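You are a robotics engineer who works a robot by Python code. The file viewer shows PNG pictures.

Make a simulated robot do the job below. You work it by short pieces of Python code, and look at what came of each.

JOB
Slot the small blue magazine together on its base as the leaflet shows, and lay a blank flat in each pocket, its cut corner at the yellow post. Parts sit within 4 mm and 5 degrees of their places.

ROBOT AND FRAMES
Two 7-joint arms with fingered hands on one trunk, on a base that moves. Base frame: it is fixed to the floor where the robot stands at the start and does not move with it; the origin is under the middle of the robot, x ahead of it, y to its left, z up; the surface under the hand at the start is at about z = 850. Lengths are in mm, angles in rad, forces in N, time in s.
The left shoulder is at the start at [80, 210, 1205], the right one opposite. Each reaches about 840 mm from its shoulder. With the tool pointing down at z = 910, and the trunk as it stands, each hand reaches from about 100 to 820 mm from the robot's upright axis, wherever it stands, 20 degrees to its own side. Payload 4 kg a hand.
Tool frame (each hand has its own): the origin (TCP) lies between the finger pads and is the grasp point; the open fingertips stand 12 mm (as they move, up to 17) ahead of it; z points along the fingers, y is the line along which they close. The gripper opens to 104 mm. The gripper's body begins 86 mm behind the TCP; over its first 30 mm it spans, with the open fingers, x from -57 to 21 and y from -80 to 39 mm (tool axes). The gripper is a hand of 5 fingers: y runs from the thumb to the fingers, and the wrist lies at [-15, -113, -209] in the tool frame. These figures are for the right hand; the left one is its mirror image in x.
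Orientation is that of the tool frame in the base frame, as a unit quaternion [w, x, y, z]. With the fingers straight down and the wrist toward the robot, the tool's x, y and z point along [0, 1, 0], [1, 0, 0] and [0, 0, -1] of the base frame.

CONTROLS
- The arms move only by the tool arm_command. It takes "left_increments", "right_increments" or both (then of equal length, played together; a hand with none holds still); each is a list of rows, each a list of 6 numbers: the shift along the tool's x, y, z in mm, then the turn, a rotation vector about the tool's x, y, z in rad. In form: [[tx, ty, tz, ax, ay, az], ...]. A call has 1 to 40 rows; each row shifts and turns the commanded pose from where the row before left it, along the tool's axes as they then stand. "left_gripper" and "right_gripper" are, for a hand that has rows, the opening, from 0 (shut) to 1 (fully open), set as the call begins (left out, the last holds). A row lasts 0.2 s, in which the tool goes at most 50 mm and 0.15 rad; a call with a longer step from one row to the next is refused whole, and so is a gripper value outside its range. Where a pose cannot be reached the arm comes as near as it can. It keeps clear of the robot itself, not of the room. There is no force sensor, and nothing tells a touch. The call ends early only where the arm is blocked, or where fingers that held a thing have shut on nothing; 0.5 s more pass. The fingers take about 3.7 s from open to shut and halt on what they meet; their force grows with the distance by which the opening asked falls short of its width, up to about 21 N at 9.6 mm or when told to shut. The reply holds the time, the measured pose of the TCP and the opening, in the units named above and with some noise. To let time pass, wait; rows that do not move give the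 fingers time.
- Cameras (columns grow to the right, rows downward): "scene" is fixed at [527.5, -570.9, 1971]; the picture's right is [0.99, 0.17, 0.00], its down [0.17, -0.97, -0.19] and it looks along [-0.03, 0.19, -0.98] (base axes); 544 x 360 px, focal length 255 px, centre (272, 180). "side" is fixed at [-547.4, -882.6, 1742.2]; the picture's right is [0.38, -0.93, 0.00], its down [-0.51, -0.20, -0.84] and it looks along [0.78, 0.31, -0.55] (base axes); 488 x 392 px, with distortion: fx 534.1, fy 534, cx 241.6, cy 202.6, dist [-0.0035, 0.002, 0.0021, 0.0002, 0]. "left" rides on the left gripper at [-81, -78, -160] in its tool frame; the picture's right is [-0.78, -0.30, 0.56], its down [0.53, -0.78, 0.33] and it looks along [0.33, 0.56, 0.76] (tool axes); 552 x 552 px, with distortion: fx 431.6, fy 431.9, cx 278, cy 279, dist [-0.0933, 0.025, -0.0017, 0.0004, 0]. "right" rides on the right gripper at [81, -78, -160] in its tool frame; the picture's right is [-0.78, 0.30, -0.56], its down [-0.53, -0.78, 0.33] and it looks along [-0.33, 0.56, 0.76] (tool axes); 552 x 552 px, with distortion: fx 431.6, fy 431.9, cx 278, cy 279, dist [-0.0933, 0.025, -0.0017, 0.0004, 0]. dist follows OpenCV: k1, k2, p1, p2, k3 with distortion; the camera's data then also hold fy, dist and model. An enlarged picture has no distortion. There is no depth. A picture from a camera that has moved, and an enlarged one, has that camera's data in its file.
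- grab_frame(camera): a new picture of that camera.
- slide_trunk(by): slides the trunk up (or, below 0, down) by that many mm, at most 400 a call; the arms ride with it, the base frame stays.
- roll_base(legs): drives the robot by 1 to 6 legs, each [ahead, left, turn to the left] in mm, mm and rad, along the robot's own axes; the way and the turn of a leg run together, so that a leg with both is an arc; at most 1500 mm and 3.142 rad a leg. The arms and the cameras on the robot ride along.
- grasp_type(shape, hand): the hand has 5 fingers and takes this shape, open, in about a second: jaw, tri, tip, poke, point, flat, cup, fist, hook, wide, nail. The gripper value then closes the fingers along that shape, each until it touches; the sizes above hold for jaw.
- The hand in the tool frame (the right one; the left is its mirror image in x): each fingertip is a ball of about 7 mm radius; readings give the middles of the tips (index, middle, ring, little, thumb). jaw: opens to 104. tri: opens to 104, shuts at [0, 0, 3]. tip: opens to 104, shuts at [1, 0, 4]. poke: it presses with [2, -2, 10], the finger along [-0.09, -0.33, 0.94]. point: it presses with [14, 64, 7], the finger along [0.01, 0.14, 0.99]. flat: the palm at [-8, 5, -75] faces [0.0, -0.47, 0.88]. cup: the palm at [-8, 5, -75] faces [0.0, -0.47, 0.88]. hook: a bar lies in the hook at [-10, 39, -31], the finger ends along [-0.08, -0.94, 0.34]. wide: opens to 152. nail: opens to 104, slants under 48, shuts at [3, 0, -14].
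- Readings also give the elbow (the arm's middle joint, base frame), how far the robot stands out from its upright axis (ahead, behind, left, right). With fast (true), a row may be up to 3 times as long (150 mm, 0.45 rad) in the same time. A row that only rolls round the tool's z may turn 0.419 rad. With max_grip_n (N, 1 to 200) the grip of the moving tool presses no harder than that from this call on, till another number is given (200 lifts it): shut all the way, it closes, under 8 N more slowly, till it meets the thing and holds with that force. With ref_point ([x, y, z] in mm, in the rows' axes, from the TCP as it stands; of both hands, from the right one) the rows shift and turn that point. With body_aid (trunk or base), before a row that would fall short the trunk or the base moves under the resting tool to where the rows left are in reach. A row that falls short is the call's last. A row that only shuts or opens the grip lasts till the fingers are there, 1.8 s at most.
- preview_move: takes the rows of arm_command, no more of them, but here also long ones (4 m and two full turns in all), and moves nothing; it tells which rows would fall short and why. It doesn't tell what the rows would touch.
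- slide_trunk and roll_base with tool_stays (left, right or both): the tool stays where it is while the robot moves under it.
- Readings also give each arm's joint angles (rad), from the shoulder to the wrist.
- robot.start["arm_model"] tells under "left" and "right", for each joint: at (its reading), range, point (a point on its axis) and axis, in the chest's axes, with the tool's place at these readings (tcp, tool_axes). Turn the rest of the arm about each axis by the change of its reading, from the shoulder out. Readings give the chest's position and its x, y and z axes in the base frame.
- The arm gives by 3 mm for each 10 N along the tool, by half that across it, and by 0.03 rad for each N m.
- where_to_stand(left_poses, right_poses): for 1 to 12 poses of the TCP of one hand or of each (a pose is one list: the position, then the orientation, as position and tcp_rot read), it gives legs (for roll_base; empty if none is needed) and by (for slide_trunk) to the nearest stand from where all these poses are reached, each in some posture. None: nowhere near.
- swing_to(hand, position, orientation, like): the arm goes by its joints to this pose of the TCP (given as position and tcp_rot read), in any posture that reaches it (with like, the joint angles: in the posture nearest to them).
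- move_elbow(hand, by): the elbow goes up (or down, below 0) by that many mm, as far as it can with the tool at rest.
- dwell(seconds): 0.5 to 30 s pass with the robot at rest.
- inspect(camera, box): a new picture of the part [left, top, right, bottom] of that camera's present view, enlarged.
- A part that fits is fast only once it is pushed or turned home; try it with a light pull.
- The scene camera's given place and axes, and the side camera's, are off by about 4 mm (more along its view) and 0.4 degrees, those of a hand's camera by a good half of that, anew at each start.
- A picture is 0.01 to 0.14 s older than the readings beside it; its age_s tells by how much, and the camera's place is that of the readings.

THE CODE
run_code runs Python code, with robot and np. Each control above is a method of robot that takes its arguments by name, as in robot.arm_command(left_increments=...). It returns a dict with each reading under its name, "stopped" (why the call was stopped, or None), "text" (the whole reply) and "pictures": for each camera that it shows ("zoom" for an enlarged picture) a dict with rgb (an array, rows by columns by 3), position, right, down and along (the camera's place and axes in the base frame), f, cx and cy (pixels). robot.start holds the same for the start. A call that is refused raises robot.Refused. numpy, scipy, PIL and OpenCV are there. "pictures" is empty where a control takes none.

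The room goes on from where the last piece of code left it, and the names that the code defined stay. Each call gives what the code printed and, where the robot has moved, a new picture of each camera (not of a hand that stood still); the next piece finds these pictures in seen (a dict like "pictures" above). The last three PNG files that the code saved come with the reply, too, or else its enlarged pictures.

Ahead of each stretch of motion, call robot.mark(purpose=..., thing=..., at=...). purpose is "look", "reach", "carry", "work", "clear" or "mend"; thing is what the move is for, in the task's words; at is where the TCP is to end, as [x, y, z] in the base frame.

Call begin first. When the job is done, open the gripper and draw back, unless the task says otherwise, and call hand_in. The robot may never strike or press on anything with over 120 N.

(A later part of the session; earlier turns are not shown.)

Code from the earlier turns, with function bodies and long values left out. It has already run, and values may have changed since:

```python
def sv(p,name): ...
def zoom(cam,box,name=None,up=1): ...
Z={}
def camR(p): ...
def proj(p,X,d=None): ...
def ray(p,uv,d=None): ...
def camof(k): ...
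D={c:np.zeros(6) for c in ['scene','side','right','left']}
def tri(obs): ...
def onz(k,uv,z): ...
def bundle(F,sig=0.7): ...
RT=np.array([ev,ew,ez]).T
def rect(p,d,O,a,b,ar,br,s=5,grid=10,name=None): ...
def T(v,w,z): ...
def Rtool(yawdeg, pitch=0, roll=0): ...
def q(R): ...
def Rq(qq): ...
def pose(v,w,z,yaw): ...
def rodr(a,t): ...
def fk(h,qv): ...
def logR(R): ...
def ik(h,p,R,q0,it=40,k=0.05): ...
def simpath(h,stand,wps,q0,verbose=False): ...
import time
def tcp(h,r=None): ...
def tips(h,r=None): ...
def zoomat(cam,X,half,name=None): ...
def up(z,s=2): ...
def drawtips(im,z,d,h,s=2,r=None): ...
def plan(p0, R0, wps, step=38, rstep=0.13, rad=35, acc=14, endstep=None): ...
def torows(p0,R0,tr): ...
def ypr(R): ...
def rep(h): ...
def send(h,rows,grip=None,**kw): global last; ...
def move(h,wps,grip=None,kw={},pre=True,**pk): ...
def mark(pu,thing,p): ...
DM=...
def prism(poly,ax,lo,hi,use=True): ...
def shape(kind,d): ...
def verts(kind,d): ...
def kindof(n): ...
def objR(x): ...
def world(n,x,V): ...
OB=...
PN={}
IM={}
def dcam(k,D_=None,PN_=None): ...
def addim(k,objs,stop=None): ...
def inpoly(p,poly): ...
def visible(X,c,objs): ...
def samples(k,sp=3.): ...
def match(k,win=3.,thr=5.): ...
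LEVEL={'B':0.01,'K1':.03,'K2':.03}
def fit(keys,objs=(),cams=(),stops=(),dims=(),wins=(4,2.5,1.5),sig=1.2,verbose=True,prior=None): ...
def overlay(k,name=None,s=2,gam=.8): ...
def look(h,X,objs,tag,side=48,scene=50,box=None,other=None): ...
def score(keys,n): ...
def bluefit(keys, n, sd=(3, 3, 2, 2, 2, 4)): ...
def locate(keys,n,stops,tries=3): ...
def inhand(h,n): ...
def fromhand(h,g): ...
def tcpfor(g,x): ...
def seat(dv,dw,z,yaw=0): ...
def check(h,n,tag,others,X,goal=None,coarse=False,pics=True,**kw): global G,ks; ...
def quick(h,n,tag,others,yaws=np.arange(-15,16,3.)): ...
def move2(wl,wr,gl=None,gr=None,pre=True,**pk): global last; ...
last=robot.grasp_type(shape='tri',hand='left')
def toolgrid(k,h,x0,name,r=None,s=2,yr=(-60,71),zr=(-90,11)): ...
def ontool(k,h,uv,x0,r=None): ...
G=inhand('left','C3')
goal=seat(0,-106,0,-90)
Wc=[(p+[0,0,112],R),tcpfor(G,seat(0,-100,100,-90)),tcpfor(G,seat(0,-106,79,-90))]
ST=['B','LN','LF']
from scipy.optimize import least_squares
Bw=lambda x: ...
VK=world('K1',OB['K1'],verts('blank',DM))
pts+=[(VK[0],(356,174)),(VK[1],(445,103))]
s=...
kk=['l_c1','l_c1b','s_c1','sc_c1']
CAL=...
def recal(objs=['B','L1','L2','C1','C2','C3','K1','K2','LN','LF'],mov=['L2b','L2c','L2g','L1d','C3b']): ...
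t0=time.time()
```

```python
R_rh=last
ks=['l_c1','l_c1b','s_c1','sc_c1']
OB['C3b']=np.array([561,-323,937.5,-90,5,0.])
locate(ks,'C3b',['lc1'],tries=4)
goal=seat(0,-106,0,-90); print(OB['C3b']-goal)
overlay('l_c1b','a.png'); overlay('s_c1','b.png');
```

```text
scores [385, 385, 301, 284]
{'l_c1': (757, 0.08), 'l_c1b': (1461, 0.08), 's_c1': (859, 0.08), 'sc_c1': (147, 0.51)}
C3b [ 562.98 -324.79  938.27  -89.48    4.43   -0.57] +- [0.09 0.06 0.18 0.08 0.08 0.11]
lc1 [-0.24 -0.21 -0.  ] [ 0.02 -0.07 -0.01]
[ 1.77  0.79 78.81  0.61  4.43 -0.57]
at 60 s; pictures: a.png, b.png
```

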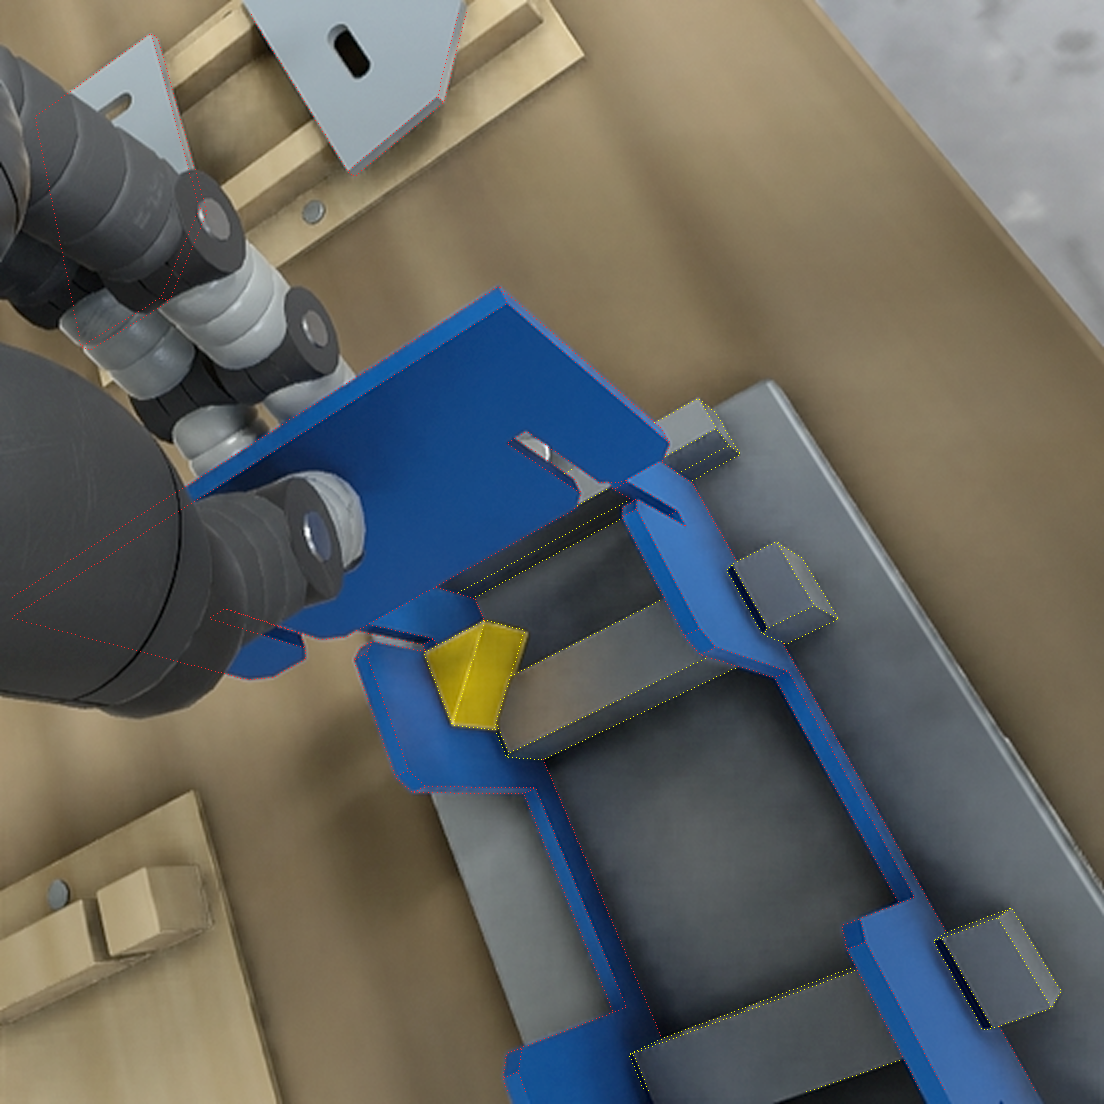

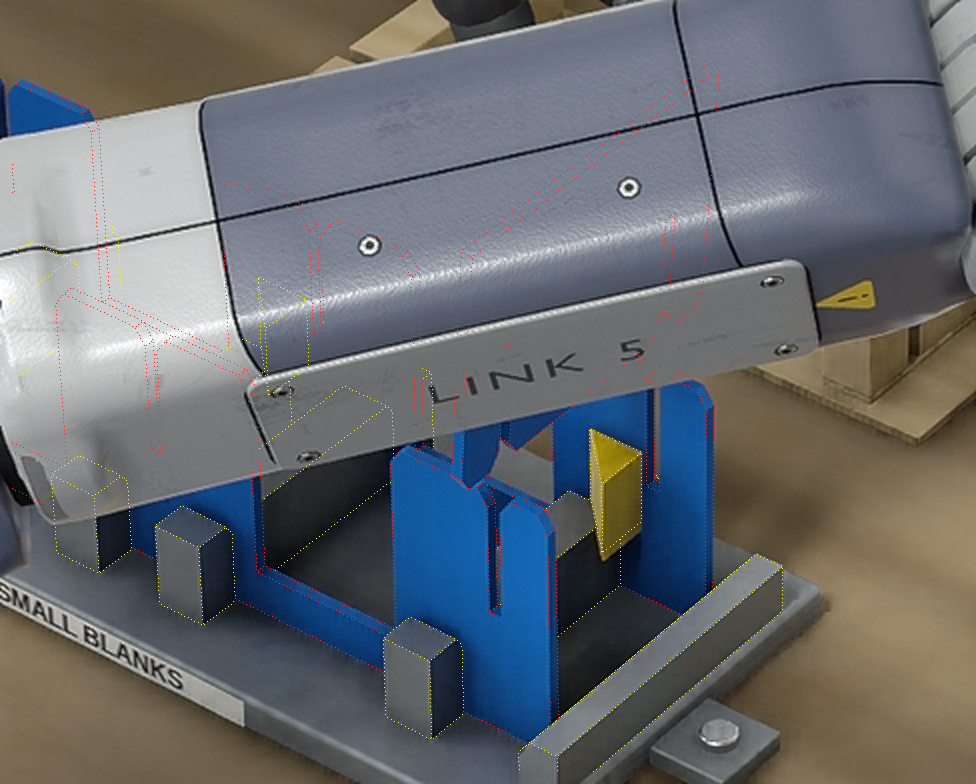

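```python
G=inhand('left','C3b')
def cs(w,z): return seat(0.15,w-0.2,z,-90.2)
goal=cs(-106,0)
move('left',[tcpfor(G,cs(-106,72)),tcpfor(G,cs(-106,50))],step=7,rstep=.04,acc=5,rad=2,pre=False)
check('left','C3c','c2',ST,T(560,-300,915),goal,side=45,scene=0,pics=True)
```

```text
left t 61.5 vwz [ 559.12 -324.04  968.8 ] ypr [-90.71  -4.24  -0.56] open 1.0 stopped None 
  q [-0.586, 0.73, -0.353, 0.813, 0.791, -1.021, -0.922] tips [[-8.3, 6.9, 4.0], [9.0, 7.1, 4.0], [25.2, -3.7, -65.0], [36.7, -5.5, -70.5], [-0.3, -6.9, 2.3]]
scores [340, 239, 198]
{'l_c2': (700, 0.09), 'l_c2b': (1284, 0.11), 's_c2': (835, 0.13)}
C3c [ 561.6  -323.52  907.56  -90.16    1.22    0.43] +- [0.09 0.08 0.2  0.1  0.1  0.12]
lc2 [-0.4   0.77  0.26] [-0.11 -0.06  0.03]
change from predicted [ 0.46  0.43 -2.29 -0.22  1.26  0.44]
off goal [ 0.23  2.26 48.11  0.13  1.22  0.43]
at 61 s; pictures: scene, left, side, a.png, b.png
```

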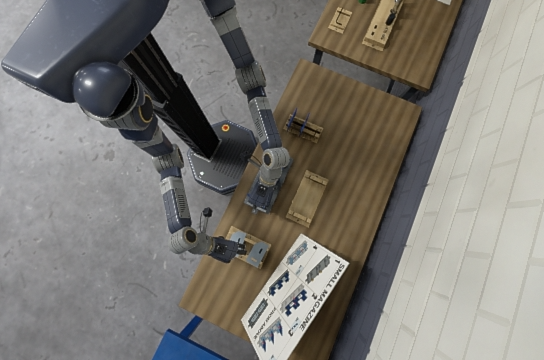

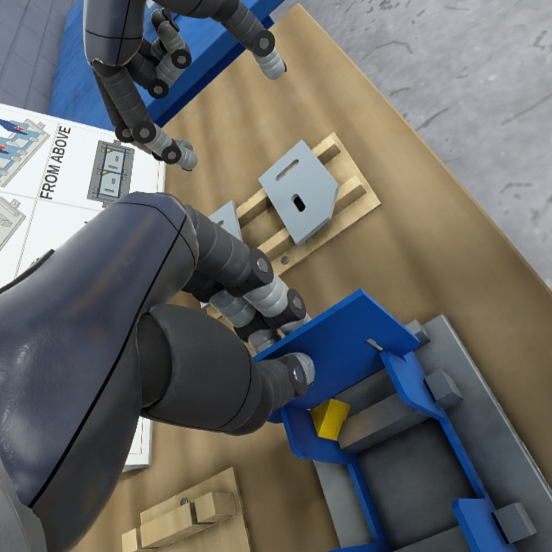

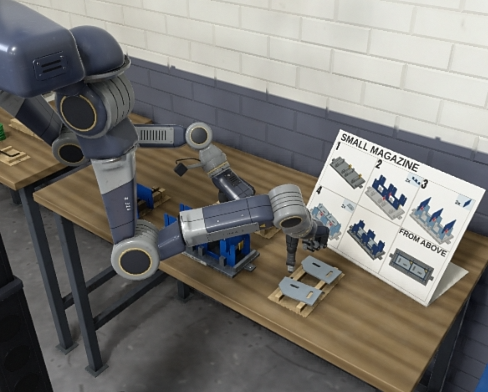

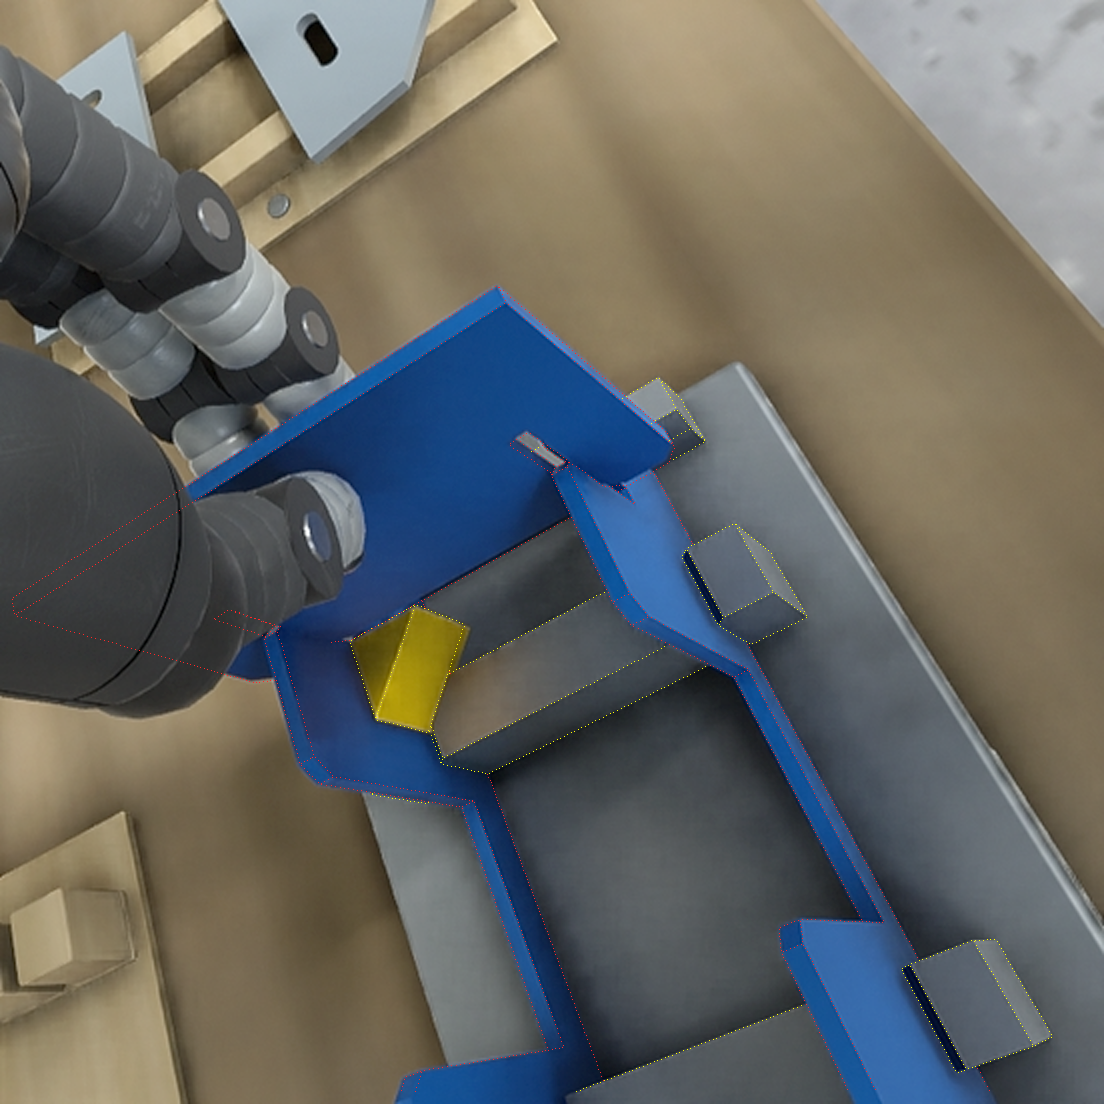

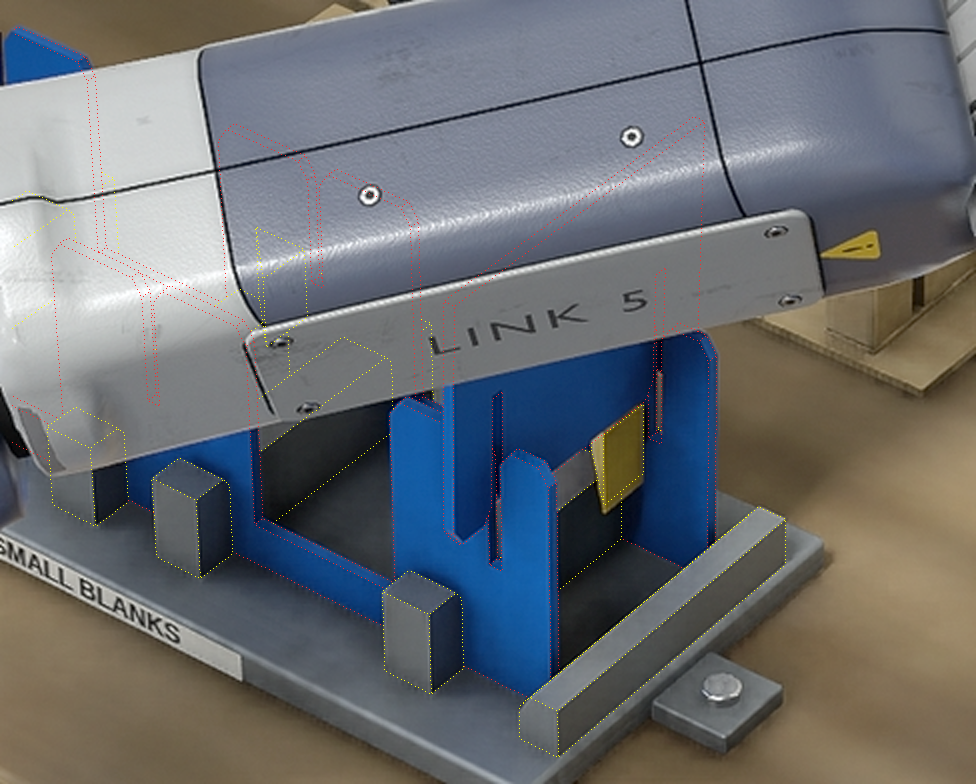

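```python
OB['LN2']=OB['LN'].copy(); OB['LF2']=OB['LF'].copy(); LEVEL['LN2']=LEVEL['LF2']=np.array([.05,1.])
ST=['B','LN2','LF2']
for k in ks: addim(k,ST+['C3c'],IM[k][1])
fit(ks,['C3c','LN2','LF2'],stops=['lc2'],wins=(4,3,1.5)); G=inhand('left','C3c')
mark('work','first cross plate',tcpfor(G,goal)[0])
p0,R0=tcp('left')
tr=[tcpfor(G,cs(-106.5,z)) for z in (48,47,44,40,35,30,25)]
send('left',torows(p0,R0,tr))
check('left','C3d','c3',ST,T(560,-300,915),goal,side=45,scene=0,pics=False)
fit(ks,['C3d','LN2','LF2'],stops=['lc3'],wins=(4,3,1.5)); G=inhand('left','C3d'); print(OB['C3d']-goal)
overlay(ks[2],'a.png');
```

```text
{'l_c2': (706, 0.07), 'l_c2b': (1289, 0.08), 's_c2': (837, 0.11)}
C3c [ 561.59 -323.51  907.69  -90.15    1.25    0.42] +- [0.1  0.08 0.21 0.11 0.1  0.13]
LN2 [ 530.72 -219.57  859.54   -0.09    0.01   -0.01] +- [0.07 0.06 0.12 0.05 0.05 0.06]
LF2 [ 592.42 -219.94  859.44   -0.25    0.01    0.48] +- [0.14 0.07 0.21 0.08 0.05 0.08]
lc2 [-0.44  0.65  0.04] [-0.12 -0.07  0.03]
left t 63.1 vwz [ 557.41 -325.75  945.8 ] ypr [-91.2   -5.22  -0.06] open 1.0 stopped None 
  q [-0.599, 0.717, -0.339, 0.747, 0.833, -0.951, -1.002] tips [[-8.3, 6.9, 4.0], [9.0, 7.1, 4.0], [25.2, -3.7, -65.0], [36.7, -5.5, -70.5], [-0.3, -6.9, 2.3]]
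scores [361, 338, 220]
{'l_c3': (714, 0.08), 'l_c3b': (1275, 0.09), 's_c3': (810, 0.12)}
C3d [ 561.18 -326.33  885.89  -90.47   -0.21   -0.53] +- [0.09 0.08 0.13 0.1  0.09 0.12]
lc3 [-0.3   0.8  -0.44] [-0.04 -0.01 -0.01]
change from predicted [ 0.78 -0.04  1.17  0.13 -0.47 -0.46]
off goal [-0.19 -0.56 26.43 -0.18 -0.21 -0.53]
{'l_c3': (706, 0.08), 'l_c3b': (1275, 0.07), 's_c3': (816, 0.09)}
C3d [ 561.16 -326.35  885.86  -90.48   -0.2    -0.57] +- [0.1  0.08 0.13 0.1  0.09 0.13]
LN2 [ 530.73 -219.62  859.58   -0.1     0.02   -0.06] +- [0.07 0.06 0.11 0.04 0.05 0.06]
LF2 [ 592.45 -219.96  859.52   -0.25    0.01   -0.13] +- [0.15 0.07 0.21 0.08 0.05 0.08]
lc3 [-0.17  0.68 -0.34] [-0.06 -0.02  0.03]
[-0.2  -0.58 26.4  -0.19 -0.2  -0.57]
at 63 s; pictures: scene, left, side, a.png
```

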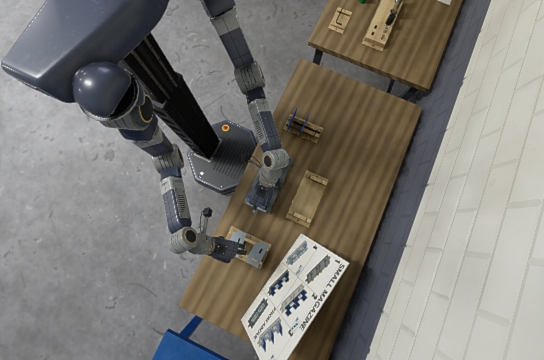

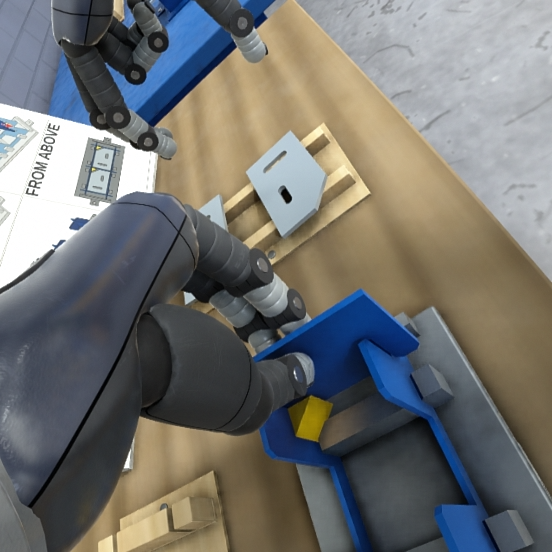

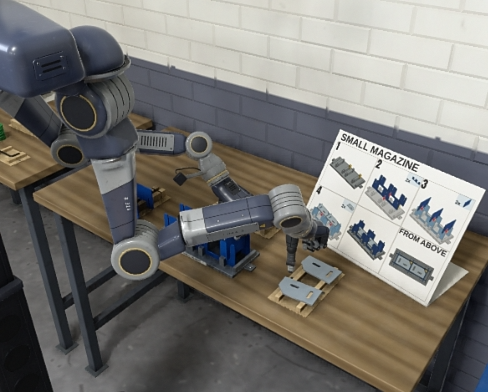

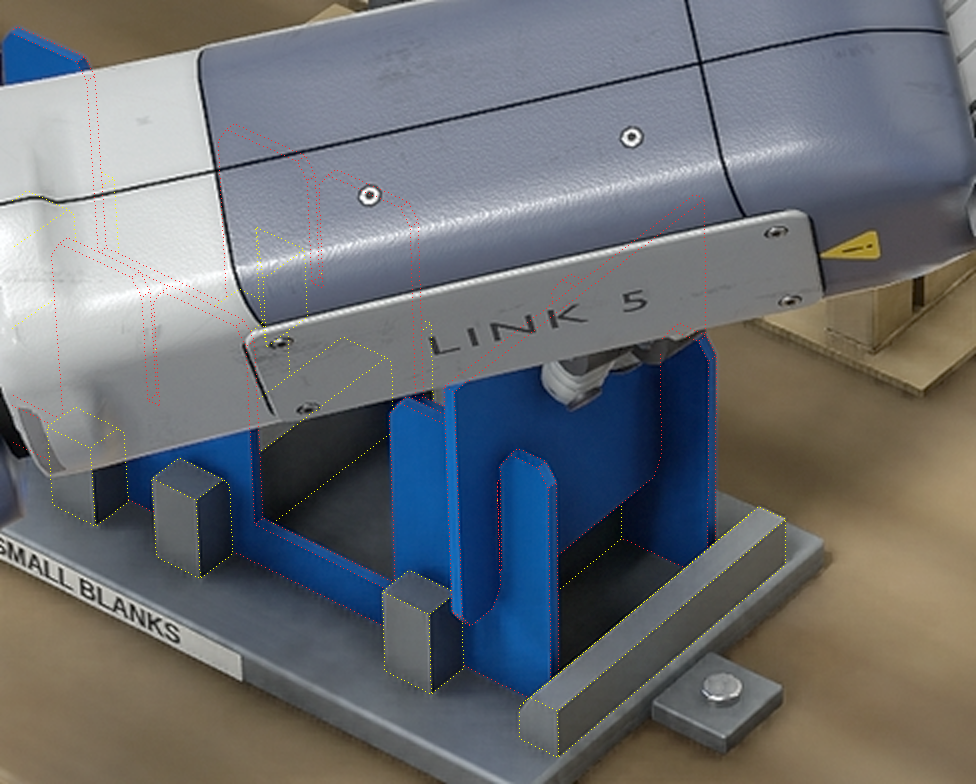

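```python
move('left',[tcpfor(G,cs(-106,-1.5))],step=7,rstep=.02,acc=4,rad=1,pre=False)
check('left','CR','c4',ST,T(560,-300,905),goal,side=45,scene=0,pics=False)
overlay(ks[2],'a.png');
```

```text
left t 64.5 vwz [ 559.25 -325.67  918.3 ] ypr [-91.17  -5.43  -0.72] open 1.0 stopped None 
  q [-0.623, 0.737, -0.316, 0.616, 0.888, -0.885, -1.096] tips [[-8.3, 6.9, 4.0], [8.8, 5.6, 4.0], [25.2, -3.7, -65.0], [36.7, -5.5, -70.5], [-0.3, -6.9, 2.3]]
scores [343, 249, 243]
{'l_c4': (758, 0.11), 'l_c4b': (1270, 0.15), 's_c4': (826, 0.09)}
CR [ 561.66 -326.28  859.24  -90.39   -0.07   -0.03] +- [0.09 0.17 0.1  0.13 0.13 0.13]
lc4 [-0.61  0.31  1.03] [-0.01 -0.07  0.04]
change from predicted [-0.65  0.19  0.91  0.12  0.33 -0.13]
off goal [ 0.29 -0.51 -0.22 -0.1  -0.07 -0.03]
at 65 s; pictures: scene, left, side, a.png
```

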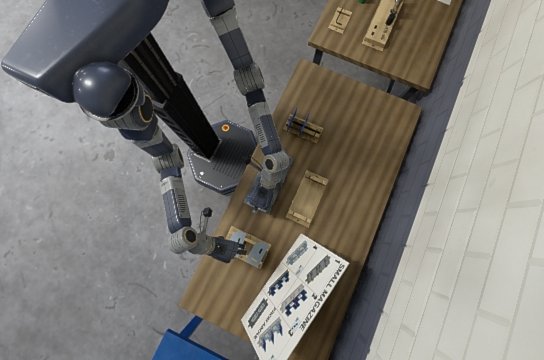

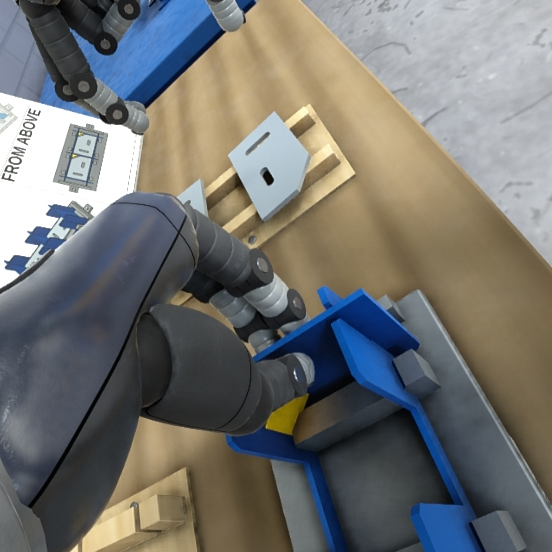

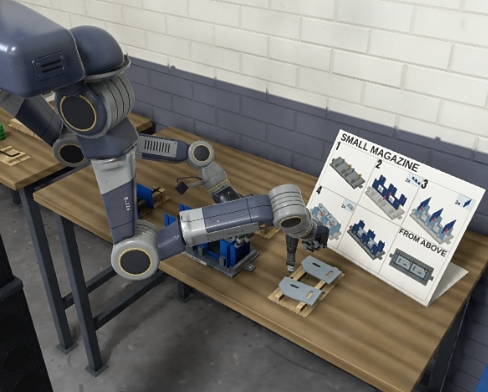

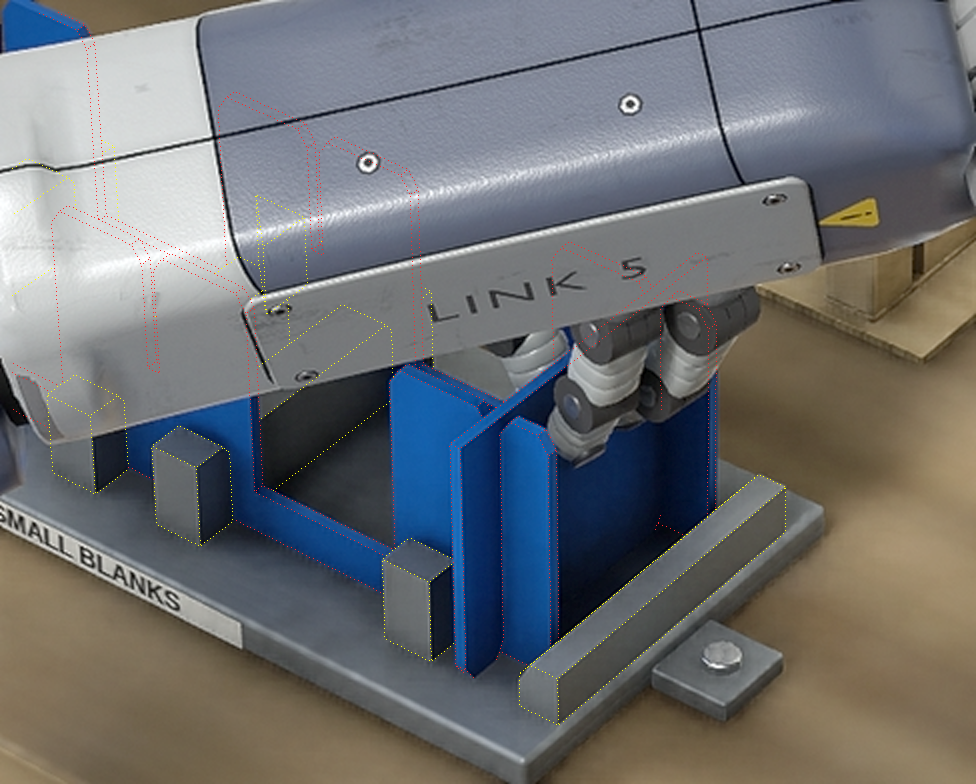

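```python
def nextcross(n,name,prev):
    p,R=tcp('left'); mark('clear',prev,p+[0,0,60])
    send('left',[[0]*6],grip=0.22)
    C=OB[n]; tg=T(C[0],C[1],913); p,R=tcp('left')
    mark('reach',name,tg)
    W=[(p+[0,0,62],R),(tg+[0,0,62],Rtool(-.05)),(tg,Rtool(-.05))]
    rows=torows(p,R,plan(p,R,W,rad=28,acc=12)); t=robot.preview_move(left_increments=rows)['text']; print(len(rows),t)
    if t.startswith('every row'): send('left',rows)
nextcross('C2','second cross plate','first cross plate')
```

```text
left t 66.0 vwz [ 559.47 -326.85  915.7 ] ypr [-91.18  -5.41  -0.61] open 22.4 stopped None 
  q [-0.625, 0.74, -0.314, 0.606, 0.894, -0.88, -1.105] tips [[-7.7, 18.1, 4.4], [8.2, 18.1, 4.9], [24.8, -7.0, -57.8], [35.7, -8.5, -62.9], [-0.3, -18.6, 2.5]]
19 every row is in reach
left fingertips at the last pose, as now bent (base frame): [[614.0, -101.0, 911.0], [618.0, -84.0, 911.0], [598.0, -62.0, 973.0], [600.0, -52.0, 978.0], [580.0, -83.0, 912.0]]
left t 70.2 vwz [599.11  71.81 915.3 ] ypr [-0.02  0.25  0.05] open 22.5 stopped None 
  q [-0.113, -0.037, -0.042, 1.611, -0.117, -0.941, 0.19] tips [[-7.7, 18.1, 4.4], [8.2, 18.1, 4.9], [25.0, -6.3, -54.3], [35.9, -7.9, -62.5], [-0.3, -18.6, 2.5]]
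at 70 s; pictures: scene, left, side
```

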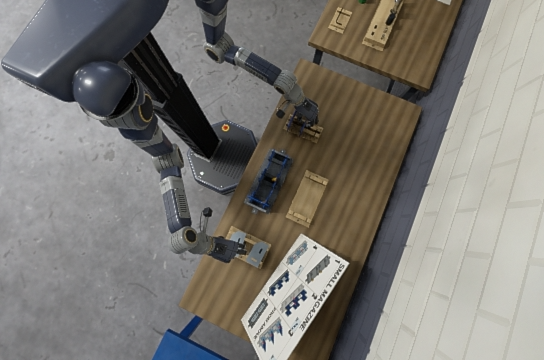

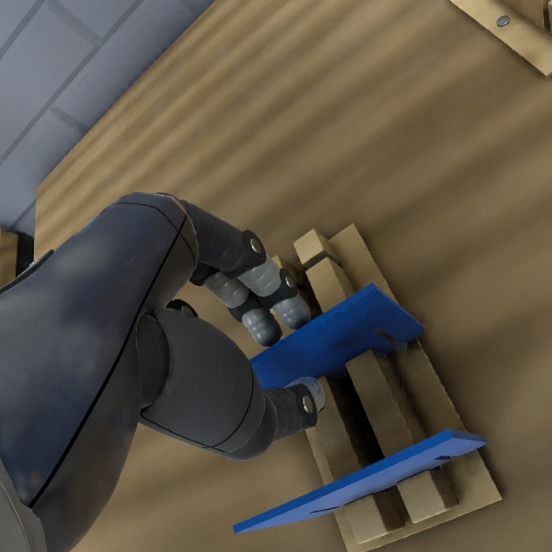

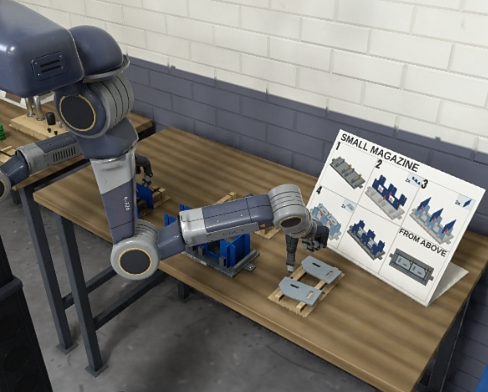

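```python
def gripcross(n,name,w):
    global G,goal
    C=OB[n]; tg=T(C[0],C[1],913); p,R=tcp('left')
    send('left',torows(p,R,[(tg,Rtool(-.05))])+[[0]*6]*5,grip=0,max_grip_n=9)
    assert last['left_opening']<5
    G=inhand('left',n); goal=cs(w,0); p,R=tcp('left')
    mark('carry',name,tcpfor(G,goal)[0])
    W=[(p+[0,0,112],R),tcpfor(G,cs(w+6,100)),tcpfor(G,cs(w,78))]
    rows=torows(p,R,plan(p,R,W,rad=25,acc=10)); t=robot.preview_move(left_increments=rows)['text']; print(len(rows),t)
    assert t.startswith('every row'); send('left',rows)
gripcross('C2','second cross plate',0)
ST=['B','LN2','LF2','CR']
check('left','C2b','c5',ST,T(560,-221,925),goal,side=45,scene=45,pics=True)
```

```text
left t 71.9 vwz [602.31  70.72 911.8 ] ypr [ 0.14 -0.1   0.5 ] open 0.4 stopped None 
  q [-0.117, -0.03, -0.045, 1.593, -0.131, -0.923, 0.204] tips [[-9.1, 4.8, 3.4], [8.2, 5.6, 2.6], [25.5, -7.0, -59.5], [35.6, -6.6, -66.0], [0.3, -8.3, 1.1]]
20 every row is in reach
left fingertips at the last pose, as now bent (base frame): [[474.0, -362.0, 993.0], [490.0, -367.0, 995.0], [510.0, -359.0, 1058.0], [520.0, -362.0, 1064.0], [487.0, -352.0, 995.0]]
left t 76.4 vwz [ 561.07 -220.17  995.6 ] ypr [-90.15  -0.38   0.63] open 0.1 stopped None 
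  q [-0.386, 0.532, -0.316, 1.232, 0.66, -1.318, -0.913] tips [[-8.1, 6.3, 4.8], [7.7, 6.8, 4.8], [25.5, -3.8, -65.5], [37.0, -6.0, -71.0], [0.2, -7.7, 3.4]]
scores [230, 146, 127]
{'l_c5': (802, 0.09), 'l_c5b': (1511, 0.1), 's_c5': (823, 0.12), 'sc_c5': (569, 0.17)}
C2b [ 557.26 -214.2   937.51  -89.58    4.47   -0.53] +- [0.14 0.08 0.12 0.12 0.08 0.21]
lc5 [-0.29  0.21  1.82] [-0.02 -0.04  0.09]
change from predicted [-3.76  5.75 -0.74  0.74  4.74 -0.4 ]
off goal [-4.27  5.57 78.06  0.71  4.47 -0.53]
at 76 s; pictures: scene, left, side, a.png, b.png, c.png
```

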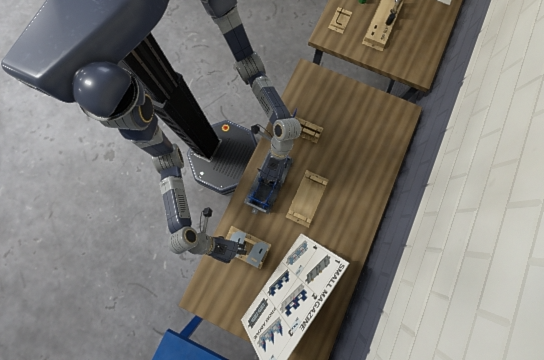

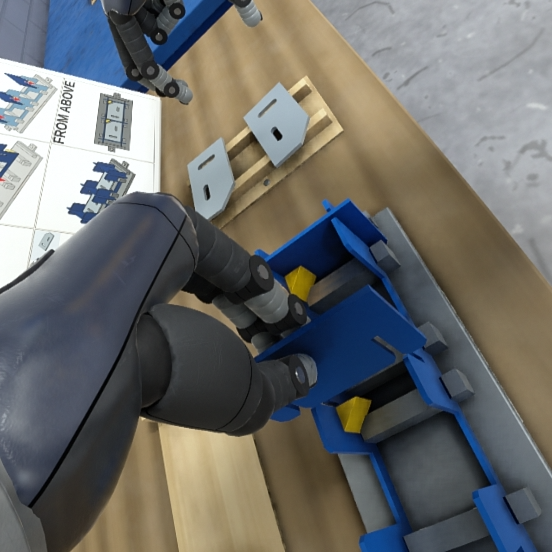

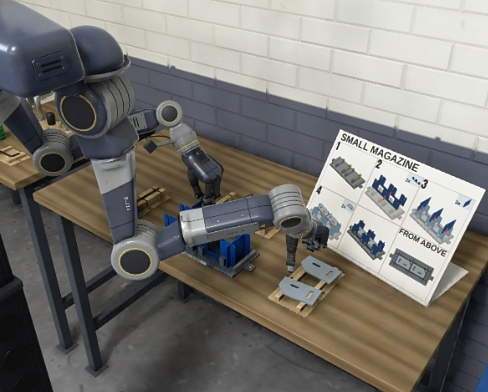

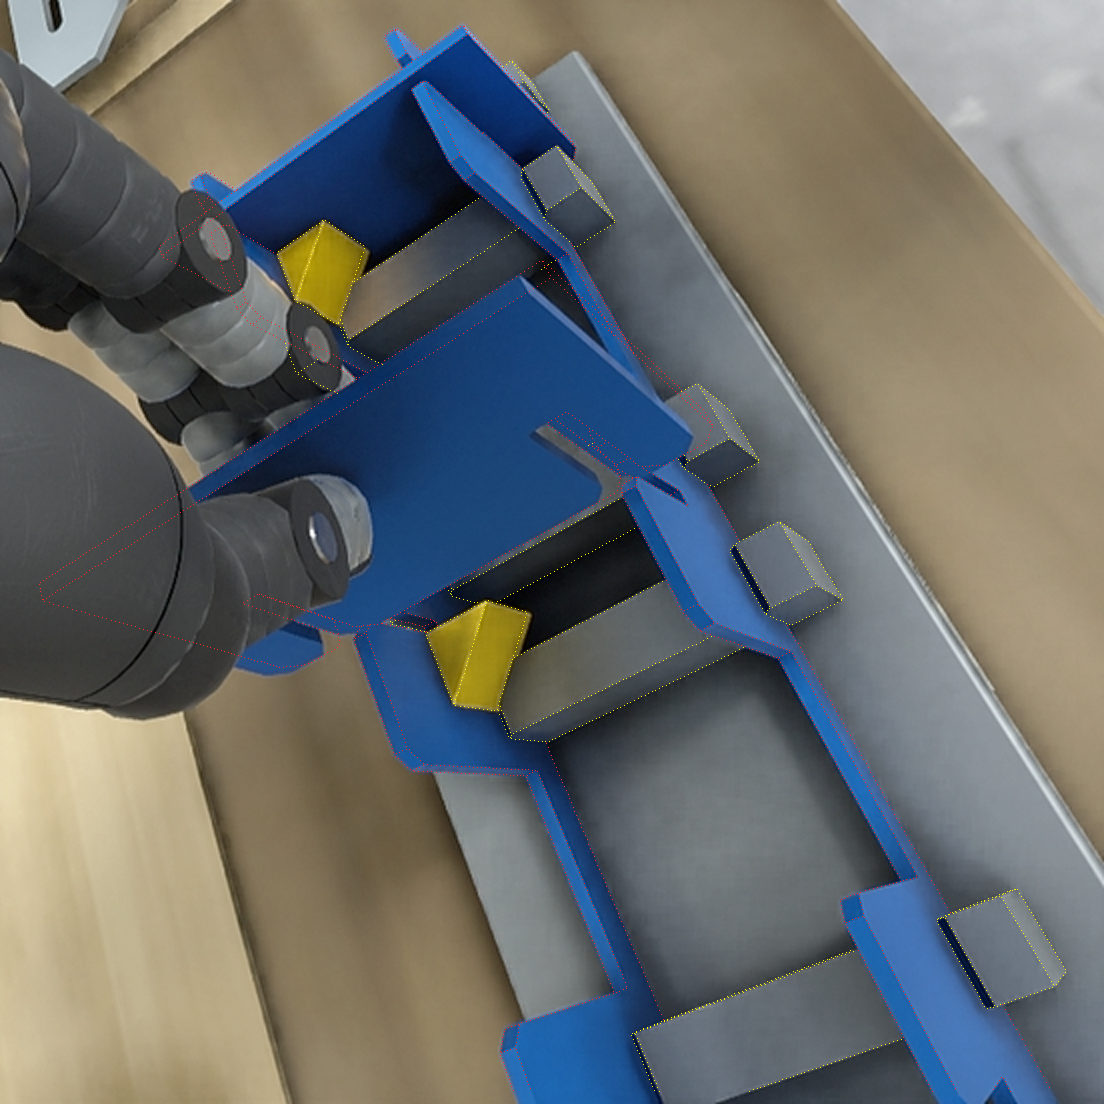

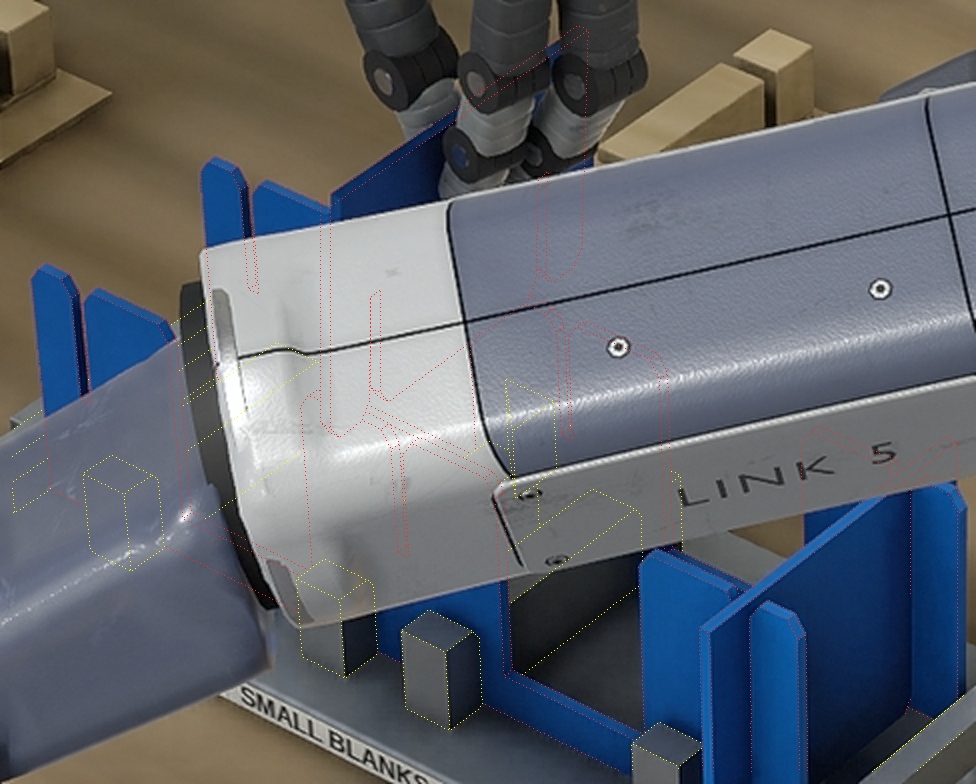

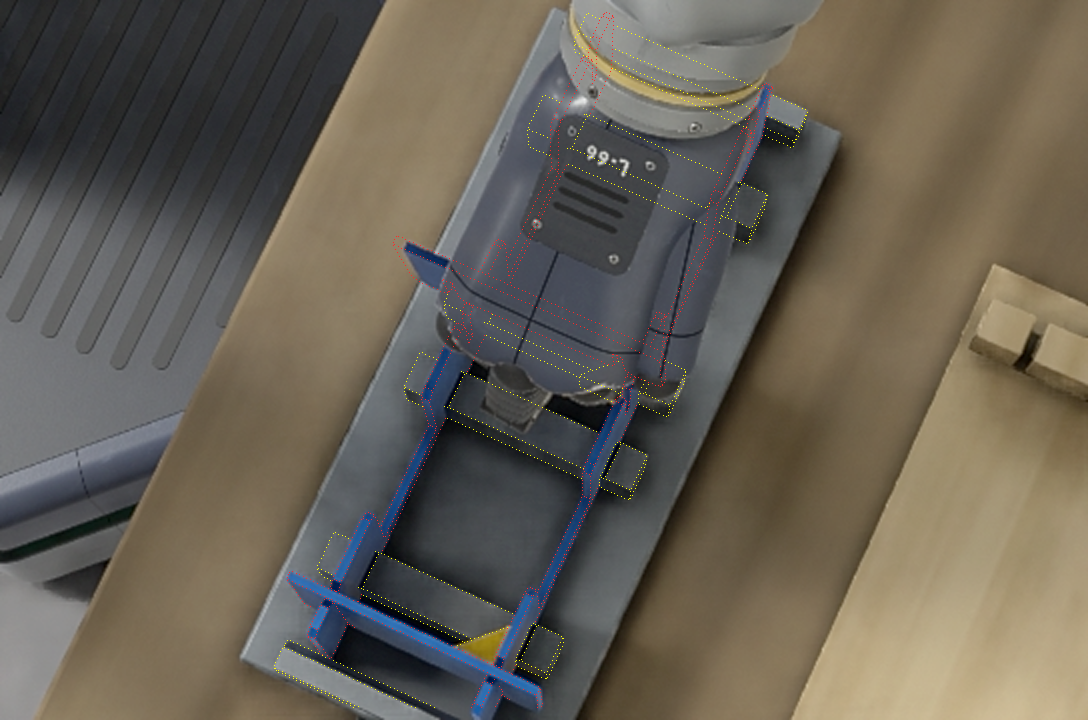

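```python
def multi(h,n,keys,N=24,sd=(2.5,2,1.5,1.5,2.5,1.5)):
    global G
    sv_={k:IM[k] for k in keys}; x0=OB[n].copy(); rng=np.random.default_rng(2); res=[]
    for k in keys: IM[k]=([n],sv_[k][1])
    for i in range(N):
        c=x0 if i<N*2//3 else max(res,key=lambda r:r[0])[1]
        OB[n]=c+(rng.normal(size=6)*sd*(1 if i<N*2//3 else .5) if i else 0)
        try: fit(keys,[n],wins=(8,4,2,1.5),verbose=False)
        except Exception as e: continue
        res.append((score(keys,n),OB[n].copy()))
    res.sort(key=lambda r:-r[0]); print([round(r[0]) for r in res]); OB[n]=res[0][1]; IM.update(sv_)
    fit(keys,[n],stops=sorted({IM[k][1] for k in keys if IM[k][1]}),wins=(2,1.5)); G=inhand(h,n); print('off goal',OB[n]-goal)
t0=time.time(); multi('left','C2b',ks); print(time.time()-t0)
overlay(ks[1],'a.png'); overlay(ks[3],'b.png');
```

```text
[392, 392, 392, 392, 392, 392, 392, 390, 317, 271, 267, 257, 254, 250, 246, 213, 209, 208, 189, 174, 151, 147, 47, 8]
{'l_c5': (832, 0.08), 'l_c5b': (1634, 0.09), 's_c5': (826, 0.12), 'sc_c5': (568, 0.17)}
C2b [ 561.02 -214.17  937.57  -89.57    4.47   -0.63] +- [0.09 0.07 0.11 0.08 0.07 0.11]
lc5 [-0.29  0.22  1.82] [-0.02 -0.04  0.09]
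off goal [-0.51  5.6  78.12  0.71  4.47 -0.63]
12.719761610031128
at 76 s; pictures: a.png, b.png
```

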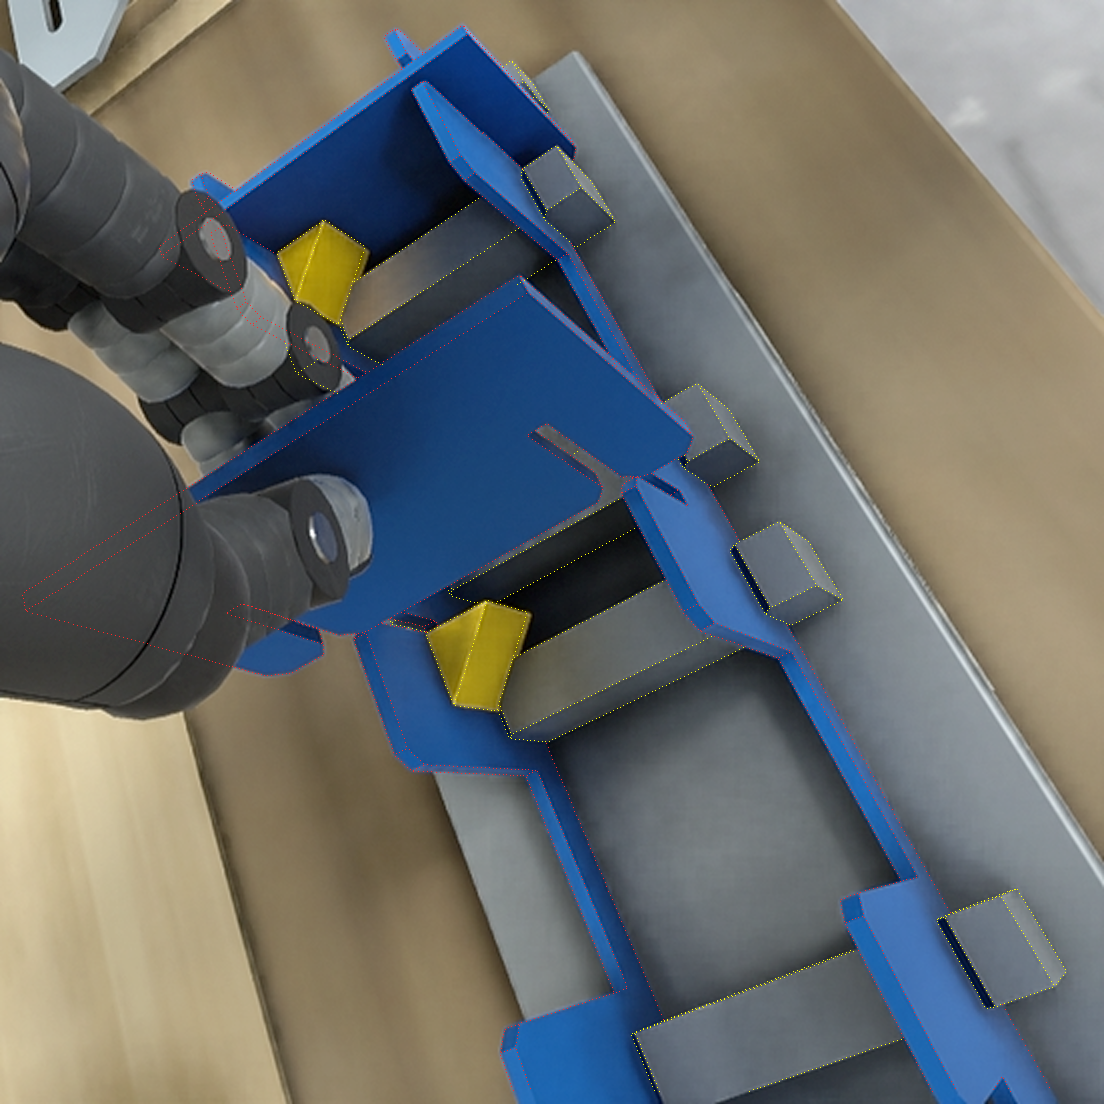

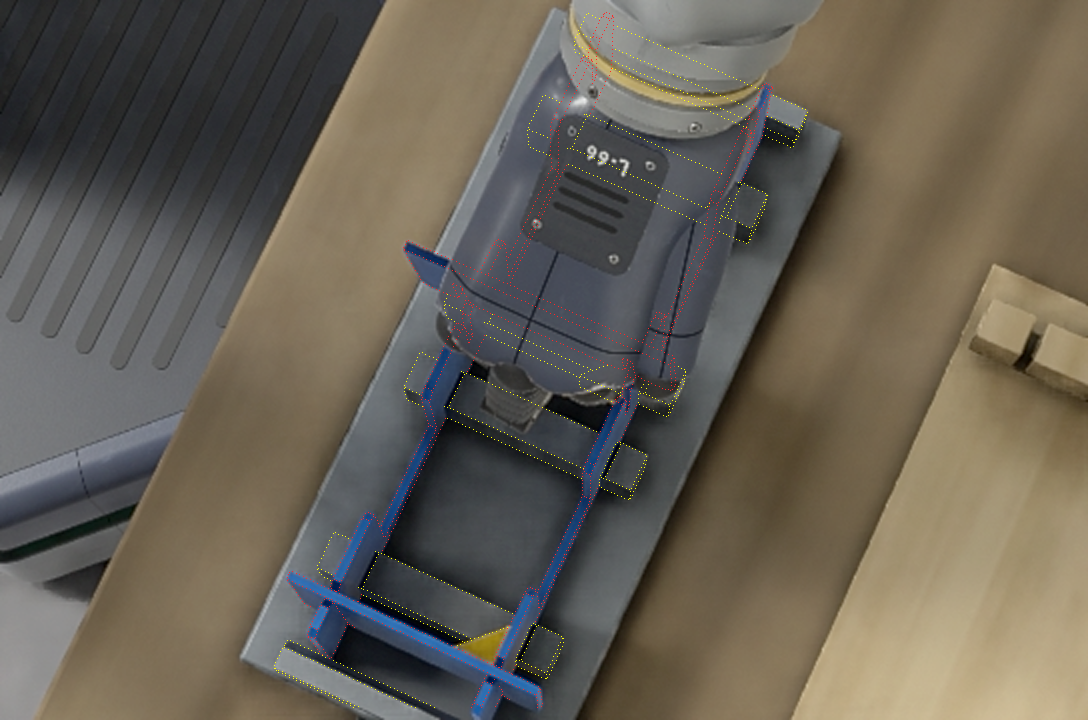

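```python
def chk(h,n,tag,others,X,N=12,sd=(1.5,1.5,1.5,1.2,1.5,1),**kw):
    global ks
    OB[n]=fromhand(h,G); pred=OB[n].copy(); ks=look(h,X,others+[n],tag,**kw)
    sv_={k:IM[k] for k in ks[:2]}
    for k in ks[:2]: IM[k]=(others,sv_[k][1])
    fit(ks[:2],[],stops=[h[0]+tag],wins=(7,4,2,1.5),verbose=False); IM.update(sv_)
    multi(h,n,ks,N,sd); print('change from predicted',OB[n]-pred)
move('left',[tcpfor(G,cs(-0.5,73)),tcpfor(G,cs(-0.5,52))],step=7,rstep=.04,acc=5,rad=2,pre=False)
chk('left','C2c','c6',ST,T(560,-221,915),side=45,scene=45)
overlay(ks[1],'a.png');
```

```text
left t 77.8 vwz [ 564.58 -222.02  971.6 ] ypr [-91.09  -5.11  -0.08] open 0.1 stopped None 
  q [-0.368, 0.501, -0.286, 1.157, 0.757, -1.23, -1.049] tips [[-8.4, 5.4, 3.5], [7.7, 6.8, 4.8], [25.5, -3.8, -65.5], [37.0, -6.0, -71.0], [0.2, -7.7, 3.4]]
[384, 384, 384, 384, 384, 384, 384, 384, 315, 314, 257, 245]
{'l_c6': (827, 0.08), 'l_c6b': (1663, 0.1), 's_c6': (854, 0.11), 'sc_c6': (554, 0.17)}
C2c [ 563.27 -219.89  913.28  -90.93    0.58    0.13] +- [0.12 0.11 0.25 0.09 0.09 0.12]
lc6 [ 0.21  0.02 -0.32] [-0.07 -0.03  0.03]
off goal [ 1.74 -0.12 53.82 -0.64  0.58  0.13]
change from predicted [-0.56  0.91 -0.   -0.39  0.83  0.04]
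at 78 s; pictures: scene, left, side, a.png
```

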